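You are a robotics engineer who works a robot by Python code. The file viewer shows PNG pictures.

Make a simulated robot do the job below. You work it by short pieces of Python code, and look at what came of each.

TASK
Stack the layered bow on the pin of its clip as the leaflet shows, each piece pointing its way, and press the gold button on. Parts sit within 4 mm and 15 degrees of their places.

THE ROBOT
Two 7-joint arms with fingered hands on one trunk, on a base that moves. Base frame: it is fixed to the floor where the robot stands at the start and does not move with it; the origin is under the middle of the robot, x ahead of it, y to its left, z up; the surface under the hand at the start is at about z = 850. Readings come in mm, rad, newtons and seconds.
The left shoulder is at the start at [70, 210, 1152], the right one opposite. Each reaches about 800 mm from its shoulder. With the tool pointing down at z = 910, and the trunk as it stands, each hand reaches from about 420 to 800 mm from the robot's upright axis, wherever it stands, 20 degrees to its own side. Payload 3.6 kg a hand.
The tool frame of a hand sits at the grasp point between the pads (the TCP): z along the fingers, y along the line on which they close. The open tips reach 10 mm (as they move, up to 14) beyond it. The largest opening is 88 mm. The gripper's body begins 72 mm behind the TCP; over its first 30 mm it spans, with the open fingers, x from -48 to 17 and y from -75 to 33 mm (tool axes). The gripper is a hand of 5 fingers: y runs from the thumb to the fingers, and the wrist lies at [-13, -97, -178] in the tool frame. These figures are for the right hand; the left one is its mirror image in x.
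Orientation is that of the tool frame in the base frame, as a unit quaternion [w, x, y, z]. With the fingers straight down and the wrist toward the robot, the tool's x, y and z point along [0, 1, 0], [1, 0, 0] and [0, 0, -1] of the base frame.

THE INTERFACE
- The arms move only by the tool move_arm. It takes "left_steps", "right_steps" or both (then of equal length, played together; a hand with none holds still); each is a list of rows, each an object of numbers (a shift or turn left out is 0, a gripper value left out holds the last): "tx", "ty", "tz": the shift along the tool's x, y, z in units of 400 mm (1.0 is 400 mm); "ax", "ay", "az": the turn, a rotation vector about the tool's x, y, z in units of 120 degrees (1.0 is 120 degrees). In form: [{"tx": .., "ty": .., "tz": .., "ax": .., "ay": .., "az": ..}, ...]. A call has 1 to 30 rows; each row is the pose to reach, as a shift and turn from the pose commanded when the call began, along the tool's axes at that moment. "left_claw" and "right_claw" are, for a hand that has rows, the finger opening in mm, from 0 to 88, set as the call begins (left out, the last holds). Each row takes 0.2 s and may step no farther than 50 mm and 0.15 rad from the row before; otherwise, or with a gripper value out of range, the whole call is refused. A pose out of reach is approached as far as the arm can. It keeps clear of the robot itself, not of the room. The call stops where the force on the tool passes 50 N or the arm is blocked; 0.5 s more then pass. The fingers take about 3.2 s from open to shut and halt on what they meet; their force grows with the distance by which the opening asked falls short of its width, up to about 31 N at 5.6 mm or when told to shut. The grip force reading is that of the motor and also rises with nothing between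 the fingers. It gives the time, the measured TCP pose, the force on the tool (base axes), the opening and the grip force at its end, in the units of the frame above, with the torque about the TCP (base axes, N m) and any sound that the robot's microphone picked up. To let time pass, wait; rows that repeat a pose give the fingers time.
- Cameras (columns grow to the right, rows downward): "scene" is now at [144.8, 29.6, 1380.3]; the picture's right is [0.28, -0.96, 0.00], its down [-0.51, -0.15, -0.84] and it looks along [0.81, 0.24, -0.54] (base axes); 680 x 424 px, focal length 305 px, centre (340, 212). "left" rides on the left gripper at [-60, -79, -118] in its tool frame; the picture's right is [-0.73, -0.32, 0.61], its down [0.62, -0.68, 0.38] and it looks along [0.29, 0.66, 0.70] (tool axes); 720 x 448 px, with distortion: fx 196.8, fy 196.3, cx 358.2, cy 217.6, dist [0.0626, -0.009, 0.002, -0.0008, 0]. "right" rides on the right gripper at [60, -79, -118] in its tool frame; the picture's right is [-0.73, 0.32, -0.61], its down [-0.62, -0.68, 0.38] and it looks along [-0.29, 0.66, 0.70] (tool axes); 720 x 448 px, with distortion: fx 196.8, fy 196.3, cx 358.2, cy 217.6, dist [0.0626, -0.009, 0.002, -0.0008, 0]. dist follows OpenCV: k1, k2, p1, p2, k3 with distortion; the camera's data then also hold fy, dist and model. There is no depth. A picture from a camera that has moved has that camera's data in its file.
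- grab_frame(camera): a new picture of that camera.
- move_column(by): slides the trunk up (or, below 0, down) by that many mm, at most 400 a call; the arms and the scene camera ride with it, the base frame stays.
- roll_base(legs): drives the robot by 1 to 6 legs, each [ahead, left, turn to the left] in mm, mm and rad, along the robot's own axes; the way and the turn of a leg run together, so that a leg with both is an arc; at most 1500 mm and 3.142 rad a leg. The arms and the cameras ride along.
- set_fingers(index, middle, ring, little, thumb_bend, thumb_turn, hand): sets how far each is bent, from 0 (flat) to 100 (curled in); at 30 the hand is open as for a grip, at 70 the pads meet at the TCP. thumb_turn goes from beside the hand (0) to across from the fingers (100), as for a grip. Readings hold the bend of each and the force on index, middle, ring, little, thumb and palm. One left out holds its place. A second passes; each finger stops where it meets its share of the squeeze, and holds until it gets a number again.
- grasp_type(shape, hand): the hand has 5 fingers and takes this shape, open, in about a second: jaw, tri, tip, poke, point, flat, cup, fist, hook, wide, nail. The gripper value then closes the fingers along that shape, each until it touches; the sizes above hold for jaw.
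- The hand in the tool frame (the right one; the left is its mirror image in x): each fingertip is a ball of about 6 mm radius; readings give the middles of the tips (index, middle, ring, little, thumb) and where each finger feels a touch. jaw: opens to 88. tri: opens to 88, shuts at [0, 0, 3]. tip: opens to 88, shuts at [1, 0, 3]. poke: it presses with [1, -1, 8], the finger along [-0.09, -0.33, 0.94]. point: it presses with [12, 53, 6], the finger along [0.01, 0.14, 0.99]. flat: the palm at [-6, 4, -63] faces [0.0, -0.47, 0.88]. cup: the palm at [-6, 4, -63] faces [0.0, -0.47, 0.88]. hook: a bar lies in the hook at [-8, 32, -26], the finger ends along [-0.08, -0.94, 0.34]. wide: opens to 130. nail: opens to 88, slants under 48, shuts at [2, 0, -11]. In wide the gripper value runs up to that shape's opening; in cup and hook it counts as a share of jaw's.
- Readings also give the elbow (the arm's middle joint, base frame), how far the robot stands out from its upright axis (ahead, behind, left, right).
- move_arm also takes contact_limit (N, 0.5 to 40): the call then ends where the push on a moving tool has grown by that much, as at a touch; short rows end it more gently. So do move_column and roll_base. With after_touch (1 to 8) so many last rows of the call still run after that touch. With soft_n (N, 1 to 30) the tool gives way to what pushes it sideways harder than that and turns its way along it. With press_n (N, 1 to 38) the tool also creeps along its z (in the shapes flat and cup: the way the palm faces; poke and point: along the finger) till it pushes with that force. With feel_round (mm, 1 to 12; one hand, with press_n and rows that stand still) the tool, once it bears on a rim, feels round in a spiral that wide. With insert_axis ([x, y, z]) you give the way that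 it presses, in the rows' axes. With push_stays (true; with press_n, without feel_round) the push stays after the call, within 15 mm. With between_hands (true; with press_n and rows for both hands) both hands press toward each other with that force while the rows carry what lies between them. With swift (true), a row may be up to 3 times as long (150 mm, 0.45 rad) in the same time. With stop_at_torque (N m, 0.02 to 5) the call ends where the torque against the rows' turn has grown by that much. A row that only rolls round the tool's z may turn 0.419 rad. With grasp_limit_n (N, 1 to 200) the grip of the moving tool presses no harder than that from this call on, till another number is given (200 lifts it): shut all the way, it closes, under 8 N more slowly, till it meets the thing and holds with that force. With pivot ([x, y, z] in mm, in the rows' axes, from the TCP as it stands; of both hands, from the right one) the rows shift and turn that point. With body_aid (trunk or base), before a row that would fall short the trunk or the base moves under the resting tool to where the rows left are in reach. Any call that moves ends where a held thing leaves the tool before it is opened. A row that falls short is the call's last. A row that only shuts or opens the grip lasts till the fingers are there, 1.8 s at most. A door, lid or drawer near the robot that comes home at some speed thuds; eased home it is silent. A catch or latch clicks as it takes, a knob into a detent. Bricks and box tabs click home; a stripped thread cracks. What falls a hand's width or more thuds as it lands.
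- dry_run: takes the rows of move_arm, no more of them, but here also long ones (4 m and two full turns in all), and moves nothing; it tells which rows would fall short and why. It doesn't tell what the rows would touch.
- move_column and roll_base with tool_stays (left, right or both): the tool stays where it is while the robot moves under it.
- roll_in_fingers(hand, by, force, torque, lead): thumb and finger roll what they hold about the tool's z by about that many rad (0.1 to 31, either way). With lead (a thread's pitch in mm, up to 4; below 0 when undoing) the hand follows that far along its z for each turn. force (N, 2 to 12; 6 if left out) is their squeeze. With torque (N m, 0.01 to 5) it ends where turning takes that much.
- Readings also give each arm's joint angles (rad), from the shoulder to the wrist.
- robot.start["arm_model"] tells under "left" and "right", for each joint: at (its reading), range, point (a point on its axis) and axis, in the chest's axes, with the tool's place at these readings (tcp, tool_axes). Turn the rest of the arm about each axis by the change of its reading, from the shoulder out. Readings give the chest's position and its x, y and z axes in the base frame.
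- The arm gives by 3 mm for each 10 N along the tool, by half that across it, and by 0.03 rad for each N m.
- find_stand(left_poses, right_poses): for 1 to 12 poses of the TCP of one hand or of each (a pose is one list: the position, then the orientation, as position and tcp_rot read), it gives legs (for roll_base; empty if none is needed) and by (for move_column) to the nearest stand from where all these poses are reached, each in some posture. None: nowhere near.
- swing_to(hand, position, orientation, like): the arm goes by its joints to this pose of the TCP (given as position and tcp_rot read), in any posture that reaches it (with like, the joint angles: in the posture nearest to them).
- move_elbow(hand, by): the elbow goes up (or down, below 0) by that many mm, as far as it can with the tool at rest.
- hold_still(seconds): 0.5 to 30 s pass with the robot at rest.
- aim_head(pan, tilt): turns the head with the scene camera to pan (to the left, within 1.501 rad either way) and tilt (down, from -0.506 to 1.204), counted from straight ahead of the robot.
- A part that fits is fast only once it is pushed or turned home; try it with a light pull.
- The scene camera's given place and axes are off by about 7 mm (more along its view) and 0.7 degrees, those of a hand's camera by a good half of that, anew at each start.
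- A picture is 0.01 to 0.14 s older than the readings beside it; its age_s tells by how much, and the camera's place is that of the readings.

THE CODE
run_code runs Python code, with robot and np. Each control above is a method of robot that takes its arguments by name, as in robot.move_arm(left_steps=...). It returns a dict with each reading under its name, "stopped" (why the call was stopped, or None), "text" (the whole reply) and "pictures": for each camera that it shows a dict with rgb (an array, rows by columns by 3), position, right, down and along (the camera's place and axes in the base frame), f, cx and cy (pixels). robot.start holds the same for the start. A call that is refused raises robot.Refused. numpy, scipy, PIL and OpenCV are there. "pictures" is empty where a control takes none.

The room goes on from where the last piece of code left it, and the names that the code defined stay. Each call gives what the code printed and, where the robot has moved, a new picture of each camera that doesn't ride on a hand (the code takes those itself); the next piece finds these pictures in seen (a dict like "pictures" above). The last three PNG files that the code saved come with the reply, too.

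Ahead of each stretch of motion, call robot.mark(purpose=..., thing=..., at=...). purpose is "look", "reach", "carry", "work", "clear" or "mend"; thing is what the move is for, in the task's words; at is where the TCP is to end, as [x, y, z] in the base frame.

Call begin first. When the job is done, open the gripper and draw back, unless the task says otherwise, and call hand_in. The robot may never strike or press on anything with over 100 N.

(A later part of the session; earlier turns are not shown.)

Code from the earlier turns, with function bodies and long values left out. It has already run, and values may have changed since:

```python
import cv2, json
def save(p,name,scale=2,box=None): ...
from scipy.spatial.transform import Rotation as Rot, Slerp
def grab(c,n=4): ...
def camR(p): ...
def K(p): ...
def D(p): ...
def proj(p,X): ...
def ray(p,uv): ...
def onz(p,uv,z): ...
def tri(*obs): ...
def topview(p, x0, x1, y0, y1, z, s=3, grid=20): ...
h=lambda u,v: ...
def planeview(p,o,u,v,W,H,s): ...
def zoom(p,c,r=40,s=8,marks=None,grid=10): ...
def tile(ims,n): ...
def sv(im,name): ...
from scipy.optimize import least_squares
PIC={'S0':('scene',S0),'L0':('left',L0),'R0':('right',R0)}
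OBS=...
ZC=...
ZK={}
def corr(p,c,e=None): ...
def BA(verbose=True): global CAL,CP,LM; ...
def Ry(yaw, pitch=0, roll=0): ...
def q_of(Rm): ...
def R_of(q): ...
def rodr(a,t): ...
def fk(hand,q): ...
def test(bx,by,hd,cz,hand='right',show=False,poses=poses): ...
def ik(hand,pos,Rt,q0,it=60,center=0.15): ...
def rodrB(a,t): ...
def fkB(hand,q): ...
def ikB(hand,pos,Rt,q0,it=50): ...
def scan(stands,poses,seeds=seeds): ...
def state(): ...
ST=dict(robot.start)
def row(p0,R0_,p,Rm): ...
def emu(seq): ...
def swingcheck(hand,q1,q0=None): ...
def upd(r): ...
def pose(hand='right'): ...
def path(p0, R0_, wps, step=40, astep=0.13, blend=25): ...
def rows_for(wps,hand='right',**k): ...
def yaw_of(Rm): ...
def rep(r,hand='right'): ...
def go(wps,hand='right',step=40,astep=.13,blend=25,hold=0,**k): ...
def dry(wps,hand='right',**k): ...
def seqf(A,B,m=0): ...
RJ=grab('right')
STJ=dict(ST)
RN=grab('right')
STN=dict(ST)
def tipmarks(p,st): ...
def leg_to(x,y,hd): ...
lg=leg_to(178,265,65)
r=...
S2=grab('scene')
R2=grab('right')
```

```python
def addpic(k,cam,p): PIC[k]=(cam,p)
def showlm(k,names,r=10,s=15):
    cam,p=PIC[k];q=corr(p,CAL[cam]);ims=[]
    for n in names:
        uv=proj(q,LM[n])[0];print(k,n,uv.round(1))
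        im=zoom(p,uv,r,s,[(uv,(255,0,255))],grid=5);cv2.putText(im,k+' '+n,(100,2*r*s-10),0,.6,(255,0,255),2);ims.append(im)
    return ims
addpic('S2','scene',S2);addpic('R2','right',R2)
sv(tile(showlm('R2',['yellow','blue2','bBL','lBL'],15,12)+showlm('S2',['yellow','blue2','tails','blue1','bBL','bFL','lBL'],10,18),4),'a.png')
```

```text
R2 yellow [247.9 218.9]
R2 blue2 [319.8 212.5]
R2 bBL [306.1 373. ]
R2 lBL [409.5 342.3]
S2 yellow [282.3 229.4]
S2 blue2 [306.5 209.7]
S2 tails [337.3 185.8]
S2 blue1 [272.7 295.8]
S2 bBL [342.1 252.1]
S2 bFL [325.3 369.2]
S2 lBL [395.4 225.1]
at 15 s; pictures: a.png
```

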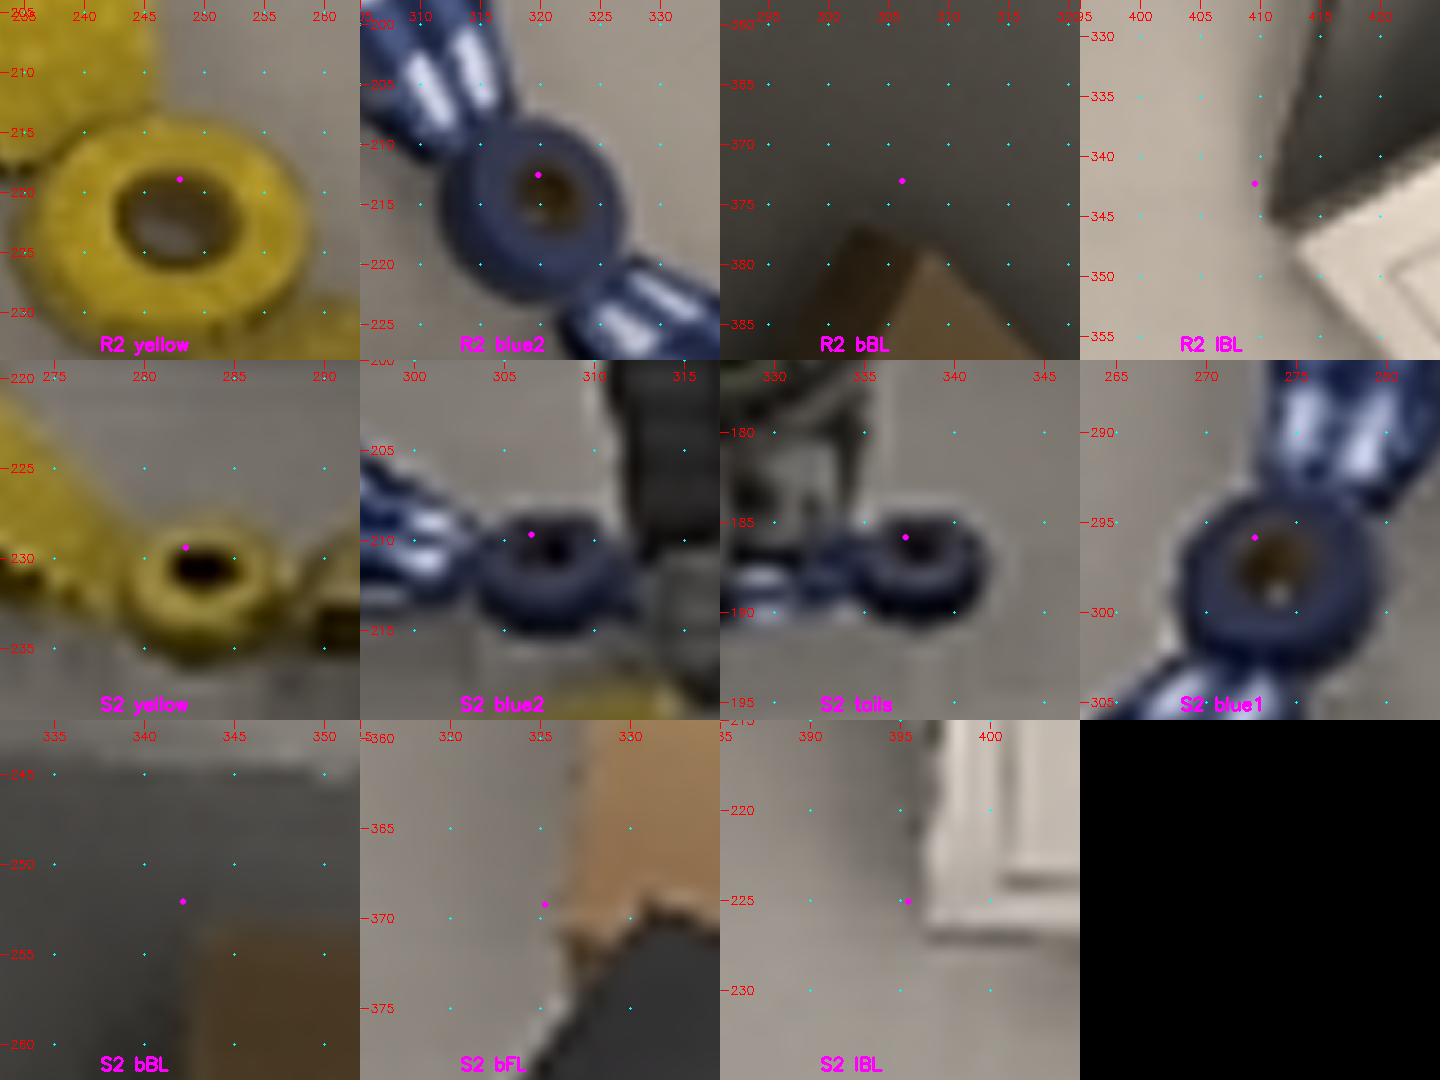

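```python
OBS['R2']=dict(yellow=(247.9,222.3),blue2=(320.5,214.4),bBL=(308.0,378.6),lBL=(412.8,347.5))
OBS['S2']=dict(yellow=(283.3,230.6),blue2=(307.5,210.5),tails=(338.2,186.3),blue1=(273.8,297.5),bBL=(342.8,253.6),bFL=(326.2,370.8),lBL=(396.4,226.4))
OBS['S0'].pop('tFL');OBS['L0'].pop('tFL')
STAND={'S0':0,'L0':0,'R0':0,'R2':1,'S2':1};CUR=1
def tw(st,i): return np.array(st['right_position'])+R_of(st['right_tcp_rot'])@np.array(st['right_fingertips'][i])
TOOLOBS=[(('right',RN),(370.2,215.0),tw(STN,0),1.0),(('right',RN),(324.0,326.0),tw(STN,4),1.5),(('right',RJ),(376.5,219.5),tw(STJ,1),1.2),(('right',RJ),(366.8,211.0),tw(STJ,0),1.2)]
def shift(p,o):
    c,s_=np.cos(o[2]),np.sin(o[2]);Rz=np.array([[c,-s_,0],[s_,c,0],[0,0,1]]);q=dict(p)
    q['position']=Rz@p['position']+[o[0],o[1],0]
    for k in('right','down','along'): q[k]=Rz@p[k]
    return q
def BA(verbose=True,show=None):
    global CAL,LM,CP,ZZ
    cams=['scene','left','right'];pics=list(OBS);sts=sorted({STAND.setdefault(k,CUR) for k in pics}-{CUR})
    names=sorted({k for o in OBS.values() for k in o if sum(k in oo for oo in OBS.values())>1 or k in ZC})
    cls=sorted({ZC[n] for n in names if n in ZC});X0=[]
    for n in names:
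        ob=[(corr(PIC[k][1],CAL[PIC[k][0]]),OBS[k][n]) for k in pics if n in OBS[k]]
        X0.append(LM[n] if n in LM else (tri(*ob)[0] if len(ob)>1 and n not in ZC else onz(*ob[0],855)))
    x0=np.r_[np.ravel([CAL[c] for c in cams]),np.zeros(6*len(pics)),np.ravel(X0),[850]*len(cls),np.zeros(3*len(sts))]
    def un(x):
        C={c:x[6*i:6*i+6] for i,c in enumerate(cams)};E={k:x[18+6*i:24+6*i] for i,k in enumerate(pics)}
        o=18+6*len(pics);L={n:x[o+3*i:o+3*i+3] for i,n in enumerate(names)};o+=3*len(names);Z=dict(zip(cls,x[o:]));o+=len(cls)
        O={s:x[o+3*i:o+3*i+3] for i,s in enumerate(sts)};O[CUR]=np.zeros(3);return C,E,L,Z,O
    def f(x,rep=False):
        C,E,L,Z,O=un(x);r=[]
        for c in cams:
            s=(6,.012) if c=='scene' else (3,.006); r+=list(C[c][:3]/s[0])+list(C[c][3:]/s[1])
        for s in sts: r+=list(O[s]/[3,3,.005])
        for k in pics:
            s=(1.5,.003) if PIC[k][0]=='scene' else (.7,.002)
            r+=list(E[k][:3]/s[0])+list(E[k][3:]/s[1])
            q=shift(corr(PIC[k][1],C[PIC[k][0]],E[k]),O[STAND[k]]);ns=[n for n in OBS[k] if n in L]
            e=proj(q,[L[n] for n in ns])-np.array([OBS[k][n] for n in ns]);r+=list(e.ravel()/.35)
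            if rep: print(k,'rms %.2f'%np.sqrt((e**2).mean()),{n:tuple(a.round(1)) for n,a in zip(ns,e) if np.abs(a).max()>.8},E[k][:3].round(1),np.degrees(E[k][3:]).round(2))
        for (cam,p),uv,X,sg in TOOLOBS:
            e=proj(corr(p,C[cam]),X)[0]-uv;r+=list(e/sg)
            if rep: print('tool',e.round(1),end=' ')
        for n in names:
            if n in ZC: r.append((L[n][2]-Z[ZC[n]])/.3)
        for c in ZK:
            if c in Z: r.append((Z[c]-ZK[c][0])/ZK[c][1])
        return np.array(r)
    s=least_squares(f,x0,x_scale='jac',loss='soft_l1',f_scale=2.5);CAL,E,LM,ZZ,O=un(s.x)
    CP={k:shift(corr(PIC[k][1],CAL[PIC[k][0]],E[k]),O[STAND[k]]) for k in pics}
    if verbose:
        f(s.x,True);sd=un(np.sqrt(np.diag(np.linalg.pinv(s.jac.T@s.jac))));print()
        for c in cams: print(c,CAL[c][:3].round(1),np.degrees(CAL[c][3:]).round(2),'sd',sd[0][c][:3].round(1))
        for n in names:
            if show is None or n in show: print(n,LM[n].round(1),sd[2][n].round(1))
        print(ZZ,O)
BA()
R=CP['R2']
print('table z from board corner',[(z,np.linalg.norm(proj(R,[*LM['bBL'][:2],z])[0]-[302.3,376.6]).round(2)) for z in range(843,853)])
def circ(c,r,z=None,n=40):
    th=np.linspace(0,2*np.pi,n);return np.c_[c[0]+r*np.cos(th),c[1]+r*np.sin(th),np.full(n,c[2] if z is None else z)]
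c=LM['yellow']
sv(np.hstack([topview(R,c[0]-20,c[0]+20,c[1]-20,c[1]+20,c[2],s=18,grid=5)[:715,:715],topview(R,930,1070,380,520,850,s=5.2,grid=20)[:715,:715]]),'a.png')
print('yellow ends',tri((R,h(356,288)),(CP['S2'],h(498,438))),tri((R,h(446,276)),(CP['S2'],h(510,421))),tri((R,h(587,566)),(CP['S2'],h(628,452))))
```

```text
S0 rms 0.15 {} [-0.   0.6  0.5] [0.03 0.07 0.06]
L0 rms 0.20 {} [ 0.  -0.1 -0.2] [0.   0.02 0.01]
R0 rms 0.12 {} [ 0.1 -0.2 -0.1] [ 0.04  0.03 -0.07]
R2 rms 0.11 {} [-0.3  0.1  0.1] [-0.02 -0.01  0.07]
S2 rms 0.17 {} [ 0.2 -0.8 -0.2] [ 0.02 -0.02 -0.03]
tool [ 0.1 -0.3] tool [ 0.  -0.7] tool [0.1 0.7] tool [0.2 0.5] 
scene [ 2.9 -3.   5.4] [0.76 0.88 0.52] sd [2.5 2.6 2.4]
left [ 0.4 -1.6 -3.4] [0.01 0.18 0.08] sd [2.1 1.9 1.9]
right [-1.1 -0.1  2.9] [0.16 0.33 0.03] sd [0.7 0.8 1.4]
bBL [745.  344.9 859. ] [1.4 1.3 2.3]
bBR [733.3  65.3 859. ] [2.1 2.3 2.3]
bFL [496.1 354.  859.1] [1.4 1.6 2.3]
bFR [484.9  75.2 858.9] [1.9 2.4 2.3]
blue1 [625.4 470.7 854.5] [1.4 1.4 2.5]
blue2 [887.5 447.3 854.5] [2.3 1.2 2.5]
green [557.8 -30.2 854.6] [2.  2.8 2.5]
lBL [850.3 220.4 851.1] [2.  1.7 2.4]
lTL [1002.4  218.7 1110.2] [3.7 2.  1.8]
pintop [639.8 209.  904.3] [1.7 1.7 2.4]
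red [721.2 -66.  854.5] [2.4 3.  2.5]
tails [999.4 376.7 854.5] [3.1 1.5 2.5]
yellow [809.7 493.  854.5] [1.8 1.2 2.5]
{'board': 858.9784066122805, 'hub': 854.5159953143254} {0: array([ 0.12153541, -0.61748576,  0.00103398]), 1: array([0., 0., 0.])}
table z from board corner [(843, 1.78), (844, 1.33), (845, 0.87), (846, 0.41), (847, 0.06), (848, 0.52), (849, 0.99), (850, 1.46), (851, 1.94), (852, 2.42)]
yellow ends (array([799.3, 566. , 896.4]), array([0., 0.])) (array([836.2, 564.1, 891.2]), array([0.4, 0.4])) (array([783.7, 417.2, 897.1]), array([4.5, 4.5]))
at 15 s; pictures: a.png
```

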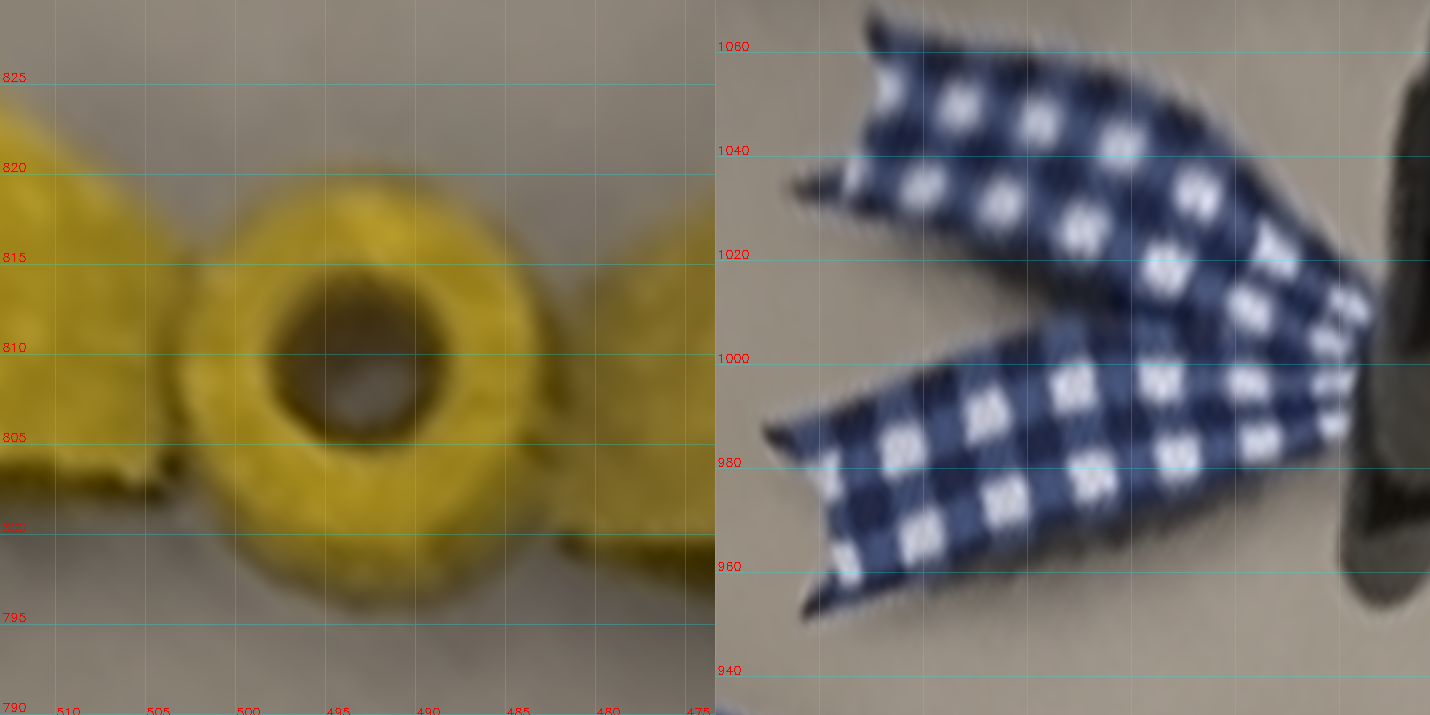

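```python
robot.mark(purpose='reach',thing='tails of the bow',at=[999,376,845])
w=[([975,379,930],Ry(-3)),([999,375.5,885],Ry(-4))]
dry(w)
r=go(w,step=34,right_claw=33)
print(r['right_fingertips'])
R3=grab('right');ST3=dict(ST);addpic('R3','right',R3);save(R3,'a.png')
q=corr(R3,CAL['right']);c=LM['tails']
sv(zoom(R3,(340,265),45,11,tipmarks(q,ST)+[(proj(q,circ(c,4.8)),(255,0,255)),(proj(q,circ(c,10.5,c[2]-4)),(255,0,255))]),'b.png')
```

```text
8 every row is in reach
t 17.5 stop None | p [998.3 374.2 886. ] yaw -4.1 z [-0.003 -0.003 -1.   ] F [0.3, -0.1, -0.9] w 33.2 gf 0.0 ff [0.0, 0.1, 0.1, 0.1, 0.0, 0.1] 
  q [0.515, 1.401, -0.595, 1.196, 0.885, -1.107, 1.108] el [694.0, 170.6, 1105.6] chest [177.3, 266.3, 1151.7]
   {"right joints allow a turn about the tool's z of": [0.349, -1.396]}
[[0.9, 21.8, -10.4], [-7.7, -3.2, -40.0], [-21.6, -6.8, -47.5], [-31.6, -6.8, -52.3], [0.7, -23.1, -11.7]]
at 17 s; pictures: scene, a.png, b.png
```

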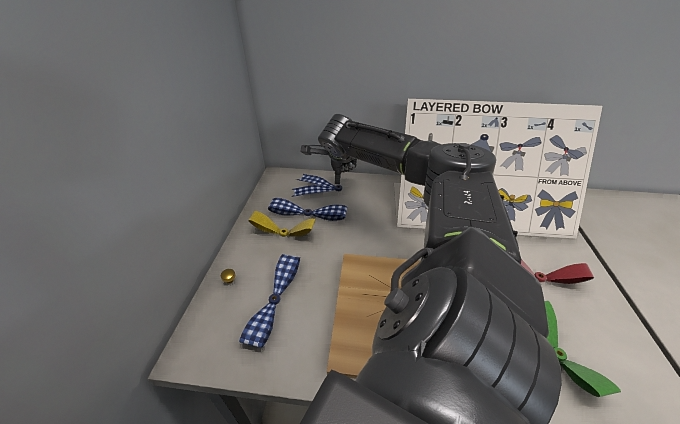

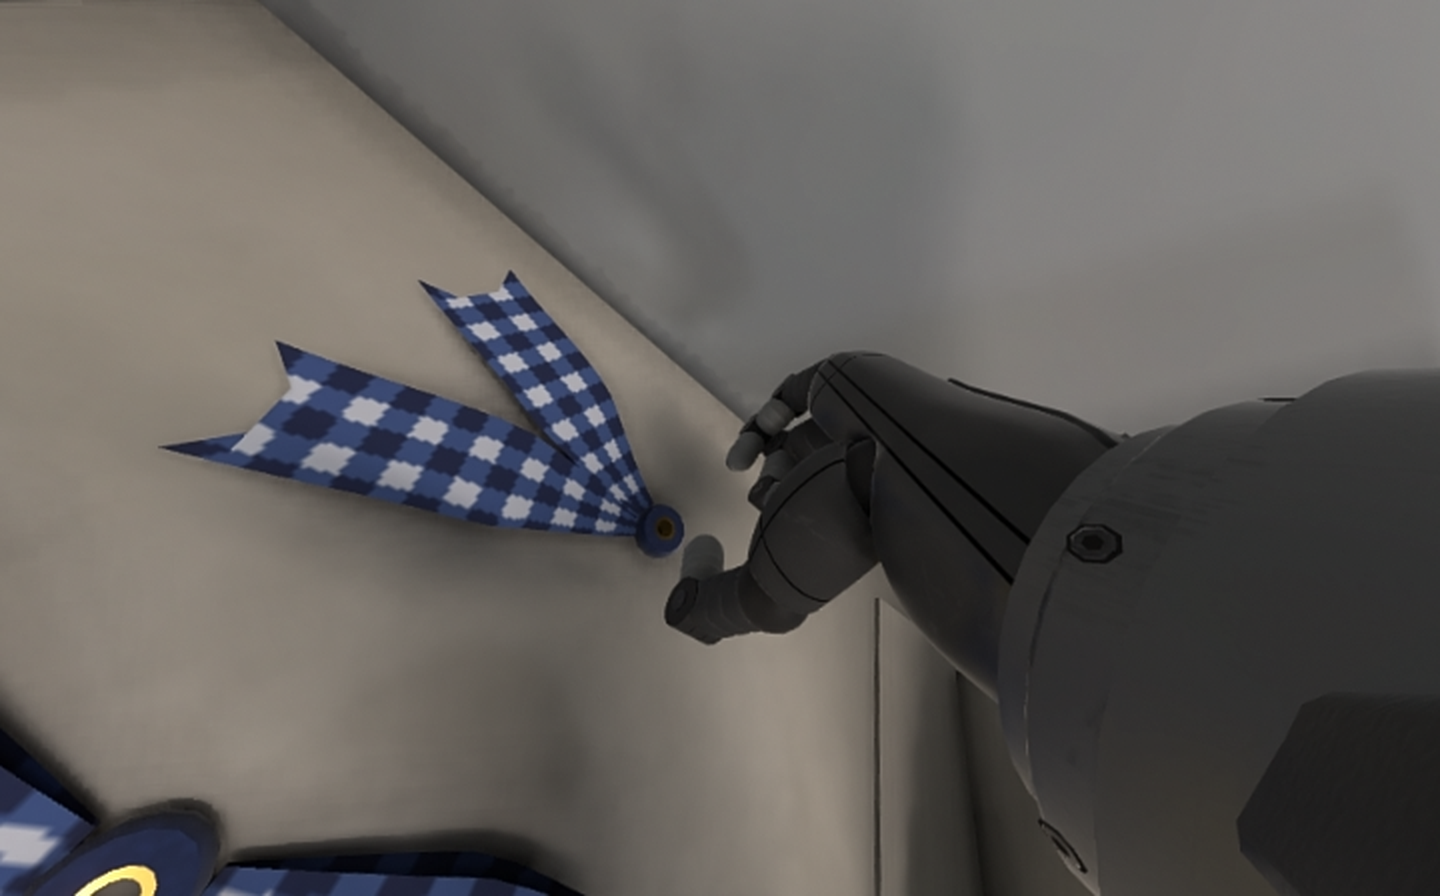

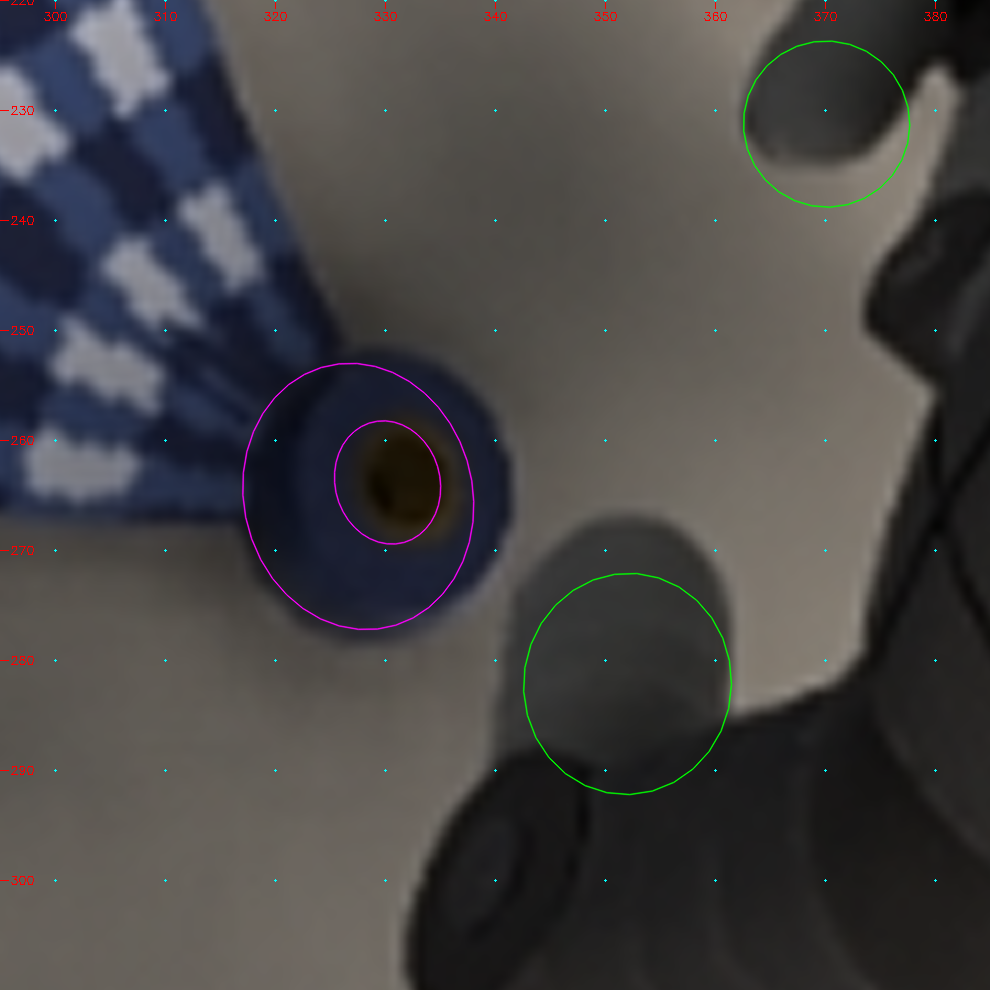

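```python
r=upd(robot.hold_still(seconds=0.5));rep(r);print(r['right_fingertips'],r['right_bend'])
print(R3['position'])
R3=grab('right',6);ST3=dict(ST);addpic('R3','right',R3);print(R3['position'])
def bright(p,g=.6):
    q=dict(p);q['rgb']=(255*(p['rgb']/255.)**g).astype(np.uint8);return q
q=corr(R3,CAL['right']);c=LM['tails']
sv(zoom(bright(R3),(345,260),45,11,tipmarks(q,ST)),'b.png')
sv(zoom(bright(R3),(70,420),45,8,[(proj(q,circ(LM['blue2'],4.8)),(255,0,255))]),'a.png')
```

```text
t 18.0 stop None | p [998.1 374.2 886.1] yaw -4.1 z [-0.004 -0.004 -1.   ] F [-0.1, -0.3, 0.2] w 33.2 gf 0.0 ff [0.1, 0.0, 0.0, 0.1, 0.0, 0.0] 
  q [0.515, 1.401, -0.593, 1.197, 0.887, -1.107, 1.108] el [694.3, 168.3, 1104.4] chest [177.3, 266.3, 1151.7]
   {'left_mean force': [0.25, 0.17, -0.54], 'right_mean force': [0.07, -0.08, -0.07]}
[[0.9, 21.8, -10.4], [-7.7, -3.2, -40.0], [-21.6, -6.8, -47.5], [-31.6, -6.8, -52.3], [0.7, -23.1, -11.7]] [64.0, 93.0, 95.0, 96.0, 45.0, 100.0]
[ 924.2  440.5 1005.5]
[ 924.1  440.5 1005.6]
at 18 s; pictures: scene, b.png, a.png
```

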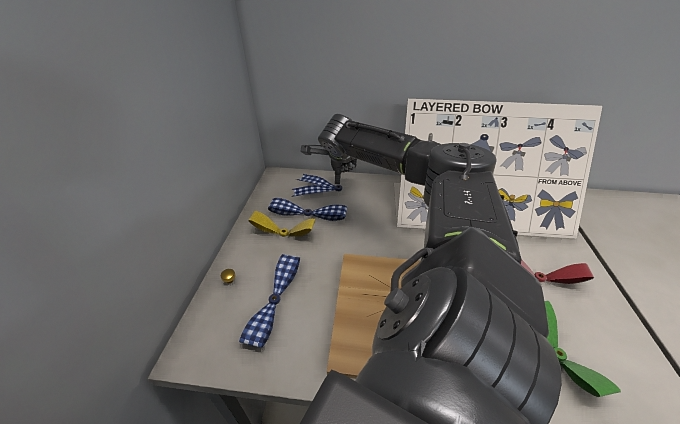

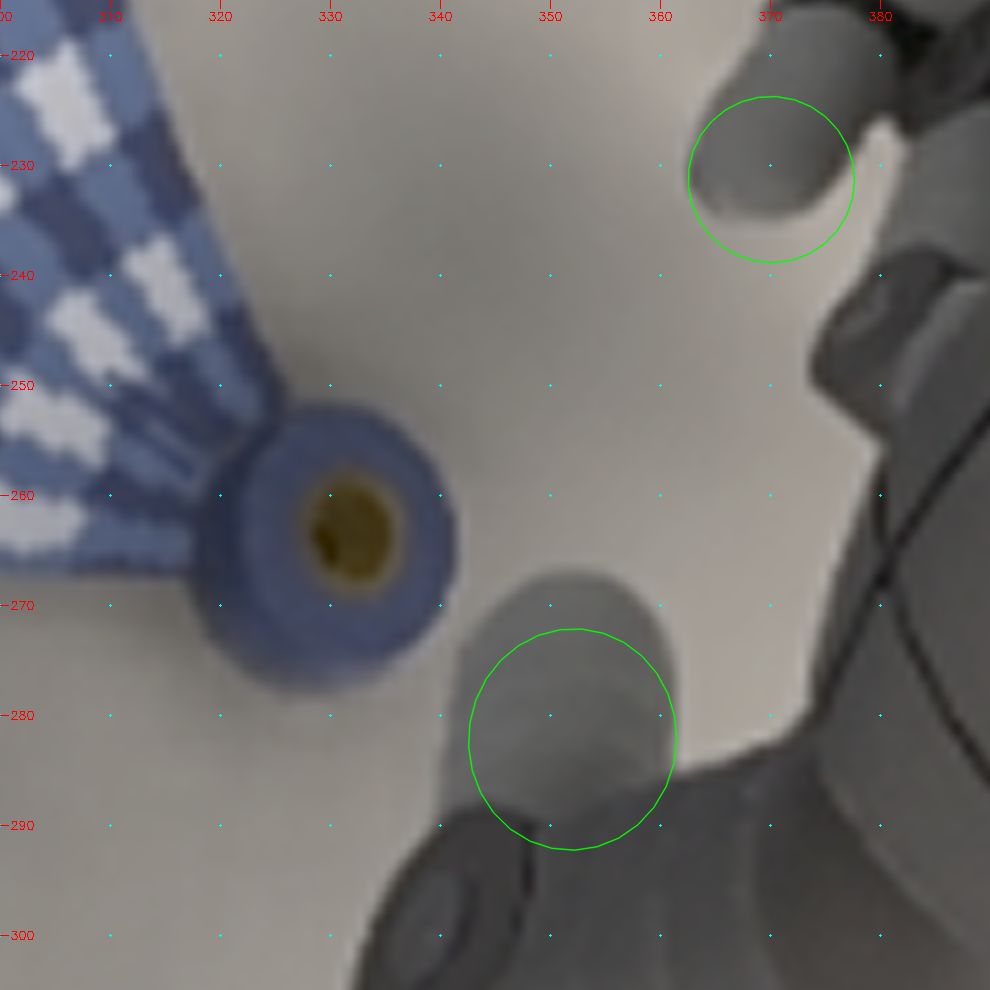

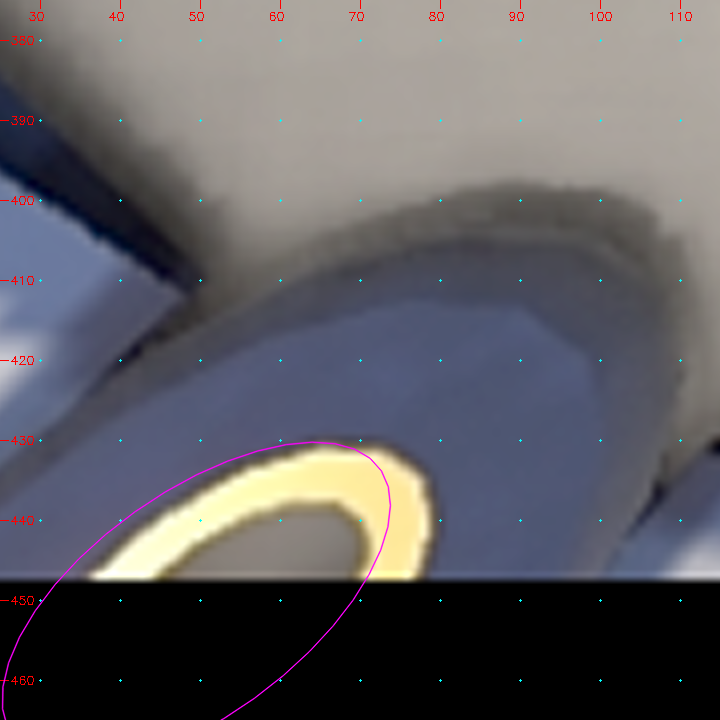

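```python
OBS['R3']=dict(tails=(332.1,263.6),blue2=tuple(proj(q,LM['blue2'])[0]+[5.6,0.8]),t1=h(159,447),t2=h(275,340),t3=h(418,280),t4=h(512,269))
OBS['R2'].update(t1=h(638,337),t2=h(657,313),t3=h(688,301),t4=h(714,302))
BA(show=['tails','blue2','t1','t2','t3','t4','pintop'])
m=np.mean([LM[k] for k in('t1','t2','t3','t4')],0)-LM['tails'];print('azimuth',np.degrees(np.arctan2(m[1],m[0])))
q=corr(R3,CAL['right']);print(onz(q,(332.1,263.6),ZZ['hub']))
```

```text
S0 rms 0.15 {} [-0.1  0.6  0.5] [0.02 0.07 0.06]
L0 rms 0.20 {} [ 0.  -0.1 -0.2] [0.01 0.02 0.01]
R0 rms 0.13 {} [ 0.1 -0.2 -0.2] [ 0.02  0.   -0.06]
R2 rms 0.24 {} [0.2 0.2 0. ] [0.01 0.03 0.06]
S2 rms 0.17 {} [ 0.2 -0.8 -0.2] [ 0.02 -0.02 -0.03]
R3 rms 0.06 {} [-0.5  0.   0.1] [-0.01  0.    0.01]
tool [-0.  -0.3] tool [ 0.3 -0.8] tool [-0.   0.6] tool [0.1 0.5] 
scene [ 2.3 -2.7  5.6] [0.81 0.97 0.54] sd [2.5 2.5 2.1]
left [ 0.4 -1.8 -3.2] [0.08 0.17 0.11] sd [2.  1.8 1.9]
right [-1.4 -0.   2.7] [0.18 0.45 0.09] sd [0.7 0.7 1.4]
blue2 [887.7 446.3 855.2] [1.1 0.9 1.5]
pintop [639.6 208.9 904.9] [1.6 1.4 1.9]
t1 [952.9 503.  850.5] [1.3 1.1 1.9]
t2 [988.6 510.2 851.6] [1.5 1.2 2.1]
t3 [1035.   504.8  851.4] [2.2 1.4 2.5]
t4 [1071.1  490.4  849.3] [3.2 1.4 3.2]
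tails [999.6 376.  855.2] [1.4 1.1 1.6]
{'board': 859.4501803404554, 'hub': 855.1813574637391} {0: array([-0.19736511, -0.16837144,  0.00060415]), 1: array([0., 0., 0.])}
azimuth 84.4216943069652
[999.92494277 375.45264306 855.18135746]
at 18 s; pictures: none, as the robot has not moved
```

```python
def tcp_for(c,Rm,off): return np.array(c,float)-Rm@np.array(off,float)
Rm=Ry(-6.5);p=tcp_for([999.8,375.6,849],Rm,[1,.3,0])
r=go([(p,Rm)],step=16)
Z0={'tx':0.}
r=upd(robot.move_arm(right_steps=[Z0]*4,press_n=3));rep(r);print(r['right_fingertips'])
R4=grab('right');q=corr(R4,CAL['right']);c=LM['tails']
sv(zoom(bright(R4),(355,255),45,11,tipmarks(q,ST)+[(proj(q,circ(c,4.8)),(255,0,255))]),'b.png')
```

```text
t 19.4 stop None | p [1002.4  374.9  848.8] yaw -6.3 z [ 0.007 -0.002 -1.   ] F [-0.2, 0.0, -0.1] w 33.2 gf 0.0 ff [0.0, 0.0, 0.0, 0.1, 0.1, 0.0] 
  q [0.49, 1.333, -0.613, 1.134, 0.817, -1.058, 1.171] el [688.3, 178.6, 1084.0] chest [177.3, 266.3, 1151.7]
   {"right joints allow a turn about the tool's z of": [0.524, -1.222]}
t 20.7 stop None | p [1000.3  373.9  845.5] yaw -6.3 z [ 0.007 -0.002 -1.   ] F [0.6, 0.2, 2.1] w 33.3 gf 0.0 ff [1.7, 0.1, 0.2, 0.0, 0.1, 0.1] 
  q [0.489, 1.326, -0.613, 1.126, 0.812, -1.051, 1.173] el [691.3, 179.0, 1081.7] chest [177.0, 266.2, 1151.7]
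   {'left_mean force': [-0.1, -0.06, 0.13], 'right_mean force': [0.22, 0.1, 0.34], 'right_touch': [[4.1, 19.8, -5.2], None, None, None, None], "right joints allow a turn about the tool's z of": [0.524, -1.222]}
[[0.9, 21.8, -10.4], [-7.7, -3.2, -40.0], [-21.6, -6.8, -47.5], [-31.6, -6.8, -52.3], [0.7, -23.1, -11.7]]
at 21 s; pictures: scene, b.png
```

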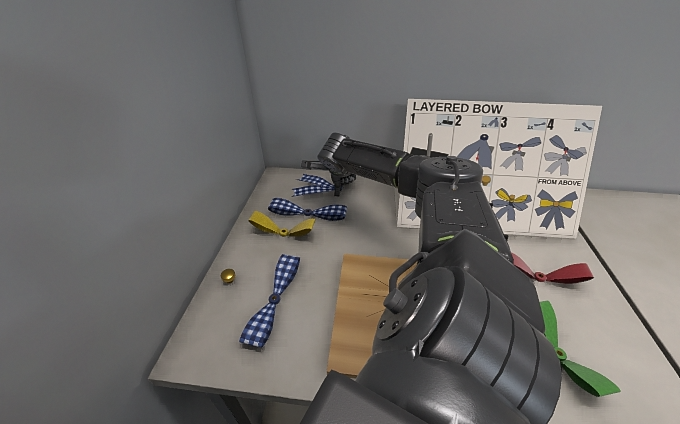

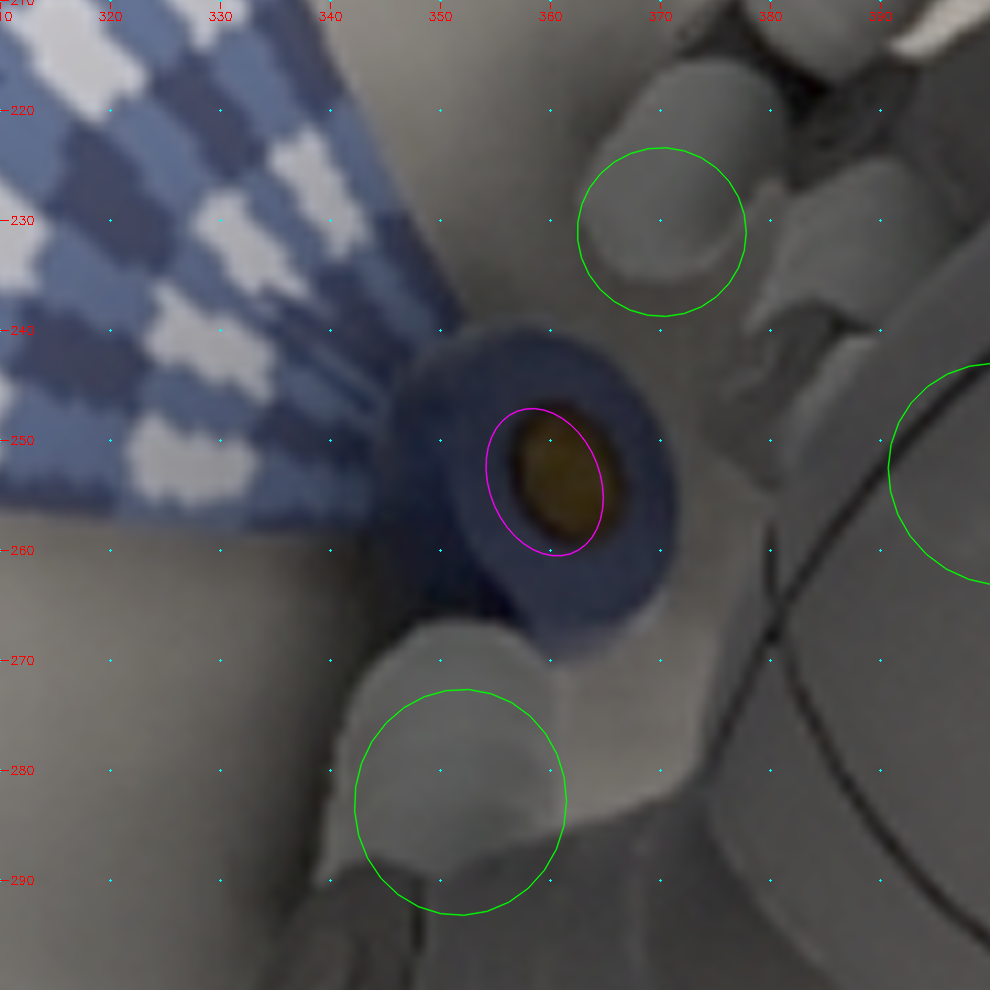

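```python
P0,Rm=pose();X=onz(q,(361.6,253),857.8);off=Rm.T@(X-P0);print(X,off)
addpic('R4','right',R4);OBS['R4']=dict(tails=(361.6,253.0))
assert abs(off[0]-.8)<2 and abs(off[1])<4
r=upd(robot.move_arm(right_steps=[Z0]*3,right_claw=0,grasp_limit_n=5,press_n=3));rep(r);print(r['right_fingertips'])
R5=grab('right');q=corr(R5,CAL['right'])
sv(zoom(bright(R5),(355,255),45,11,tipmarks(q,ST)),'b.png')
```

```text
[999.25458466 376.10273483 857.8       ] [  2.06160719  -1.19383172 -12.31094942]
t 22.7 stop None | p [1000.1  373.9  845.3] yaw -6.3 z [ 0.007 -0.002 -1.   ] F [0.9, 0.1, 3.5] w 17.3 gf 4.8 ff [7.1, 0.0, 0.1, 0.0, 5.9, 0.0] 
  q [0.487, 1.326, -0.613, 1.126, 0.812, -1.049, 1.175] el [691.3, 179.0, 1081.7] chest [176.7, 266.9, 1151.6]
   {'left_mean force': [0.39, -0.13, 0.0], 'right_mean force': [0.26, 0.14, 2.45], 'right_touch': [[3.5, 9.9, -9.4], None, None, None, [0.9, -12.0, -10.9]], "right joints allow a turn about the tool's z of": [0.524, -1.222]}
[[1.4, 13.8, -11.1], [-7.2, -3.7, -47.8], [-20.9, -5.2, -52.6], [-31.2, -6.6, -56.2], [2.2, -16.0, -11.5]]
at 23 s; pictures: scene, b.png
```

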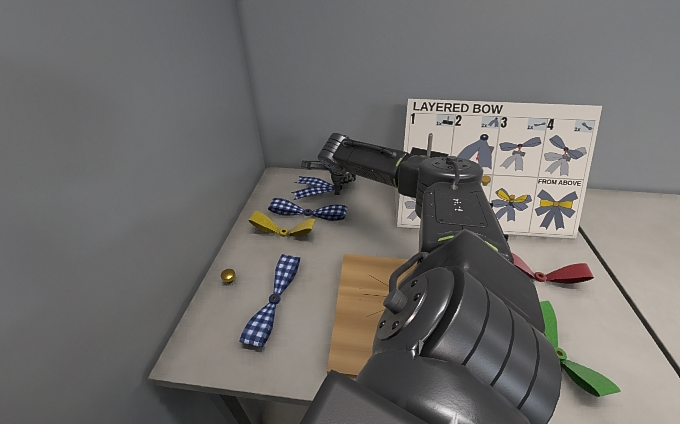

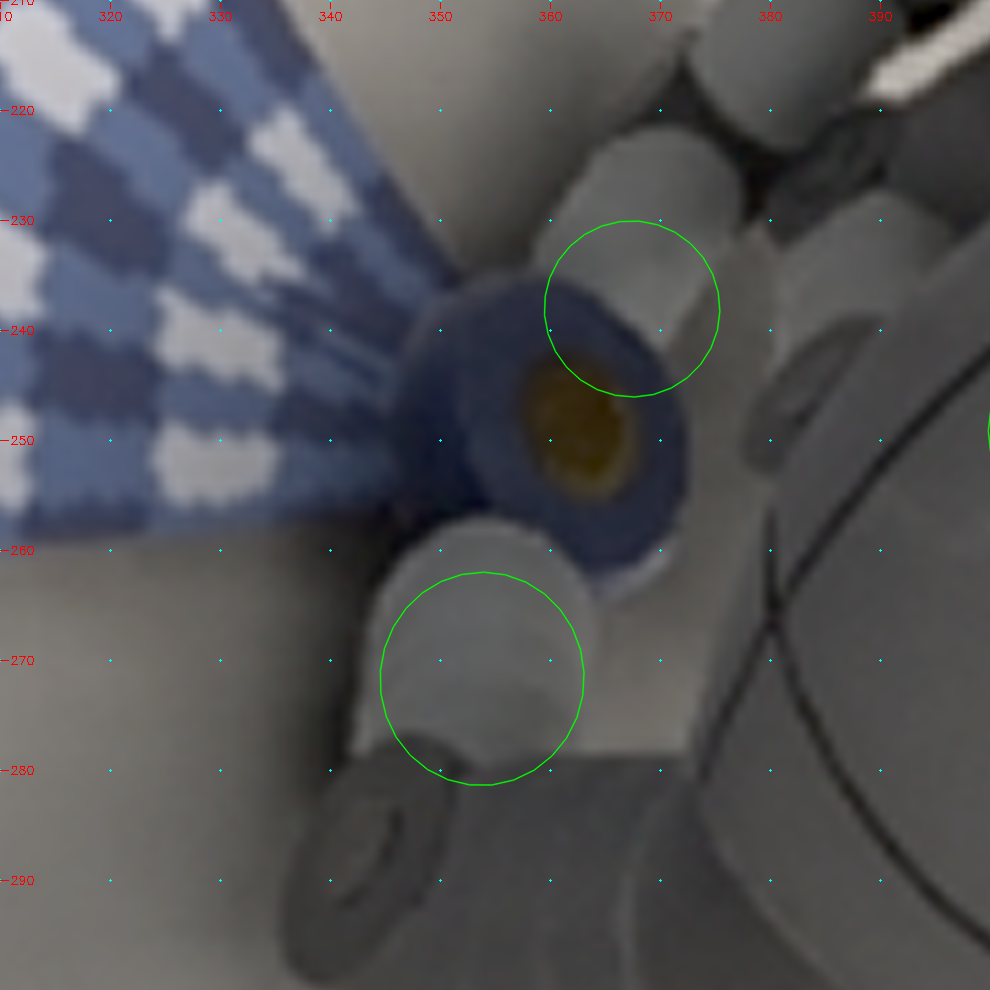

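```python
ST5=dict(ST)
robot.mark(purpose='carry',thing='tails of the bow',at=[640,208,862])
P0,Rm=pose()
zs=[5,13,21,31,45,62,80,92,98]
r=upd(robot.move_arm(right_steps=[row(P0,Rm,P0+[-max(0,z-30)*.35,0,z],Rm) for z in zs]));rep(r);print(r['right_fingertips'])
R6=grab('right');ST6=dict(ST)
sv(np.vstack([cv2.resize(bright(p,.7)['rgb'][100:340,60:460],None,fx=2.5,fy=2.5,interpolation=cv2.INTER_CUBIC) for p in (R5,R6)]),'a.png')
sv(np.hstack([zoom(bright(p),(358,250),25,14) for p in (R5,R6)]),'b.png')
```

```text
t 25.0 stop None | p [975.6 375.5 942.2] yaw -6.3 z [ 0.003 -0.    -1.   ] F [-0.1, -0.3, 0.1] w 17.0 gf 5.3 ff [4.5, 0.0, 0.1, 0.1, 4.4, 0.0] 
  q [0.497, 1.529, -0.552, 1.377, 0.946, -1.232, 1.208] el [689.9, 147.9, 1136.1] chest [177.2, 266.9, 1151.6]
   {'right_touch': [[3.7, 10.0, -10.6], None, None, None, [1.3, -10.9, -11.5]], "right joints allow a turn about the tool's z of": [0.175, -1.571]}
[[1.8, 14.2, -10.1], [-7.0, -1.8, -48.4], [-20.8, -4.3, -53.8], [-31.0, -4.5, -58.6], [2.2, -16.0, -11.5]]
at 25 s; pictures: scene, a.png, b.png
```

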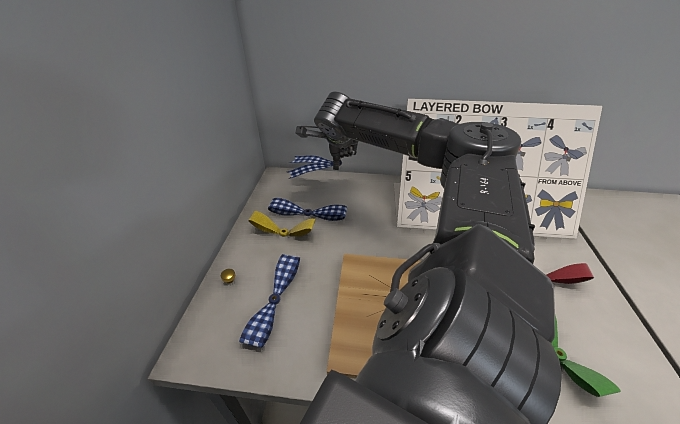

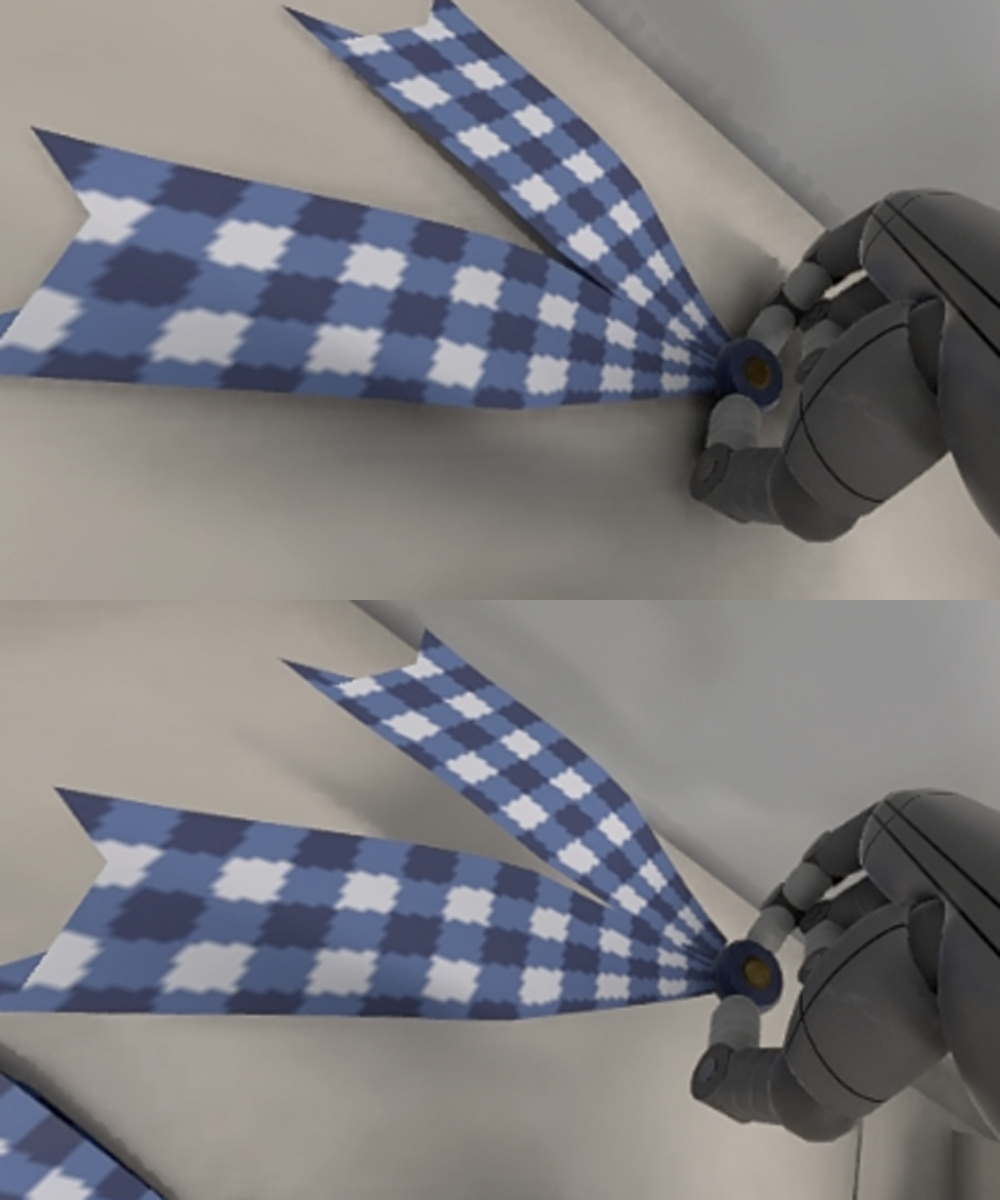

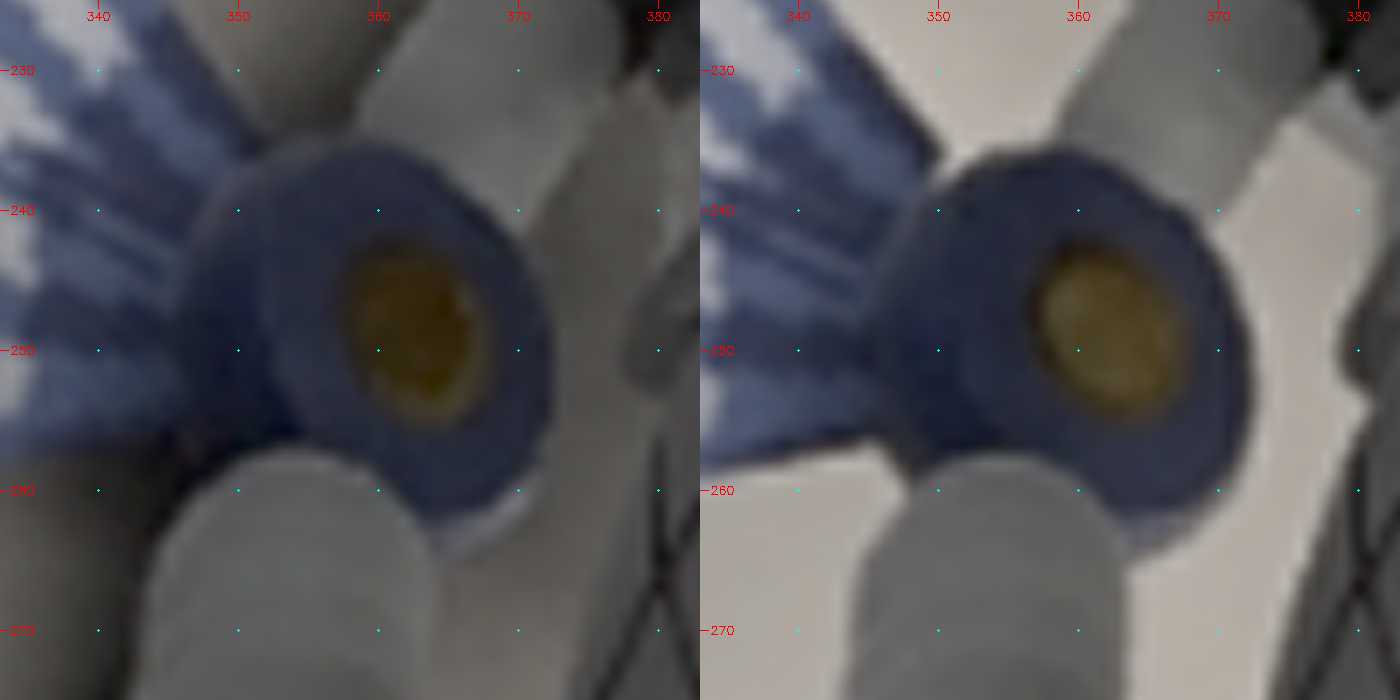

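```python
ZK['board']=(862,0.8);TOOLOBS=[(a,b,c,3.) for a,b,c,d in TOOLOBS]
BA(show=['tails','blue1','blue2','yellow','t1','t2','t3','t4','pintop'])
def inhand(p,st,model,uv,t0,ts=(5,5,.6),w=None):
    q=corr(p,CAL['right']);P0=np.array(st['right_position']);Rm=R_of(st['right_tcp_rot']);w=np.ones(len(uv)) if w is None else np.array(w)
    def f(x):
        X=P0+(Rot.from_rotvec(x[3:]).apply(model)+x[:3])@Rm.T
        return np.r_[((proj(q,X)-uv)*w[:,None]).ravel()/.4,(x[:3]-t0)/ts]
    s=least_squares(f,np.r_[t0,0,0,0]);print('in hand',s.x[:3].round(2),'rot deg',np.degrees(s.x[3:]).round(1),'res px',(s.fun[:-3]*.4).round(1));return s.x
# model in a frame like the tool's (x along the tails, z down)
Rt=Ry(84.4-90);Mt=np.array([Rt.T@(LM[k]-LM['tails']) for k in('tails','t2','t3','t4')]);print(Mt.round(1))
g=lambda u,v:((u+.5)/2.5-.5+60,(v+.5)/2.5-.5+100)
x5=inhand(R5,ST5,Mt,np.array([(362.6,248.8),g(30,125),g(281,4),g(442,-10)]),[2,2,-12.4],w=[2,1,1,.2])
x6=inhand(R6,ST6,Mt,np.array([(362.1,248.8),g(53,186),g(278,57),g(427,26)]),[2,2,-12.0],w=[2,1,1,1])
```

```text
S0 rms 0.15 {} [-0.2  0.6  0.5] [0.02 0.07 0.06]
L0 rms 0.20 {} [ 0.  -0.1 -0.2] [0.01 0.02 0.01]
R0 rms 0.13 {} [ 0.1 -0.2 -0.1] [ 0.02  0.   -0.06]
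R2 rms 0.23 {} [0.5 0.  0.1] [0.02 0.06 0.06]
S2 rms 0.17 {} [ 0.3 -0.8 -0.2] [ 0.03 -0.01 -0.03]
R3 rms 0.07 {} [-0.1 -0.  -0. ] [-0.    0.03 -0.  ]
R4 rms 0.08 {} [-0.6  0.3 -0. ] [-0.02 -0.04  0.01]
tool [-0.4  0.1] tool [ 0.7 -2.1] tool [-0.4  1. ] tool [-0.2  1. ] 
scene [ 1.4 -3.3  4.7] [0.86 0.99 0.52] sd [2.5 2.4 2.3]
left [ 0.1 -1.7 -4.6] [0.1  0.14 0.08] sd [2.1 1.9 1.9]
right [-1.4 -0.3  0.6] [0.2  0.52 0.08] sd [1.1 1.1 1.3]
blue1 [625.1 470.5 857.4] [1.5 1.5 1. ]
blue2 [887.  446.7 857.4] [1.3 1.3 1. ]
pintop [638.8 209.7 907.2] [1.8 1.5 1.4]
t1 [952.  503.3 852.7] [1.4 1.4 1.5]
t2 [987.5 510.4 854. ] [1.5 1.5 1.7]
t3 [1033.7  505.   853.9] [2.2 1.6 2.2]
t4 [1069.6  490.6  852.1] [3.2 1.7 2.9]
tails [998.7 376.4 857.5] [1.3 1.3 1. ]
yellow [809.2 492.8 857.4] [1.4 1.3 1. ]
{'board': 861.793512235084, 'hub': 857.4550765186503} {0: array([0.2434544 , 0.46246404, 0.00038519]), 1: array([0., 0., 0.])}
[[  0.    0.    0. ]
 [132.2 -24.2   3.6]
 [131.4  22.3   3.6]
 [120.6  59.4   5.4]]
in hand [  2.51   2.35 -12.35] rot deg [-0.6 -0.7 -8.6] res px [-0.1 -0.3 -0.6  0.3  1.1  0.  -0.  -0.5]
in hand [  2.47   2.56 -11.46] rot deg [  0.8  -5.2 -10. ] res px [-0.1 -0.4 -0.7  0.4  0.8  0.1  0.4 -0.2]
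at 25 s; pictures: none, as the robot has not moved
```

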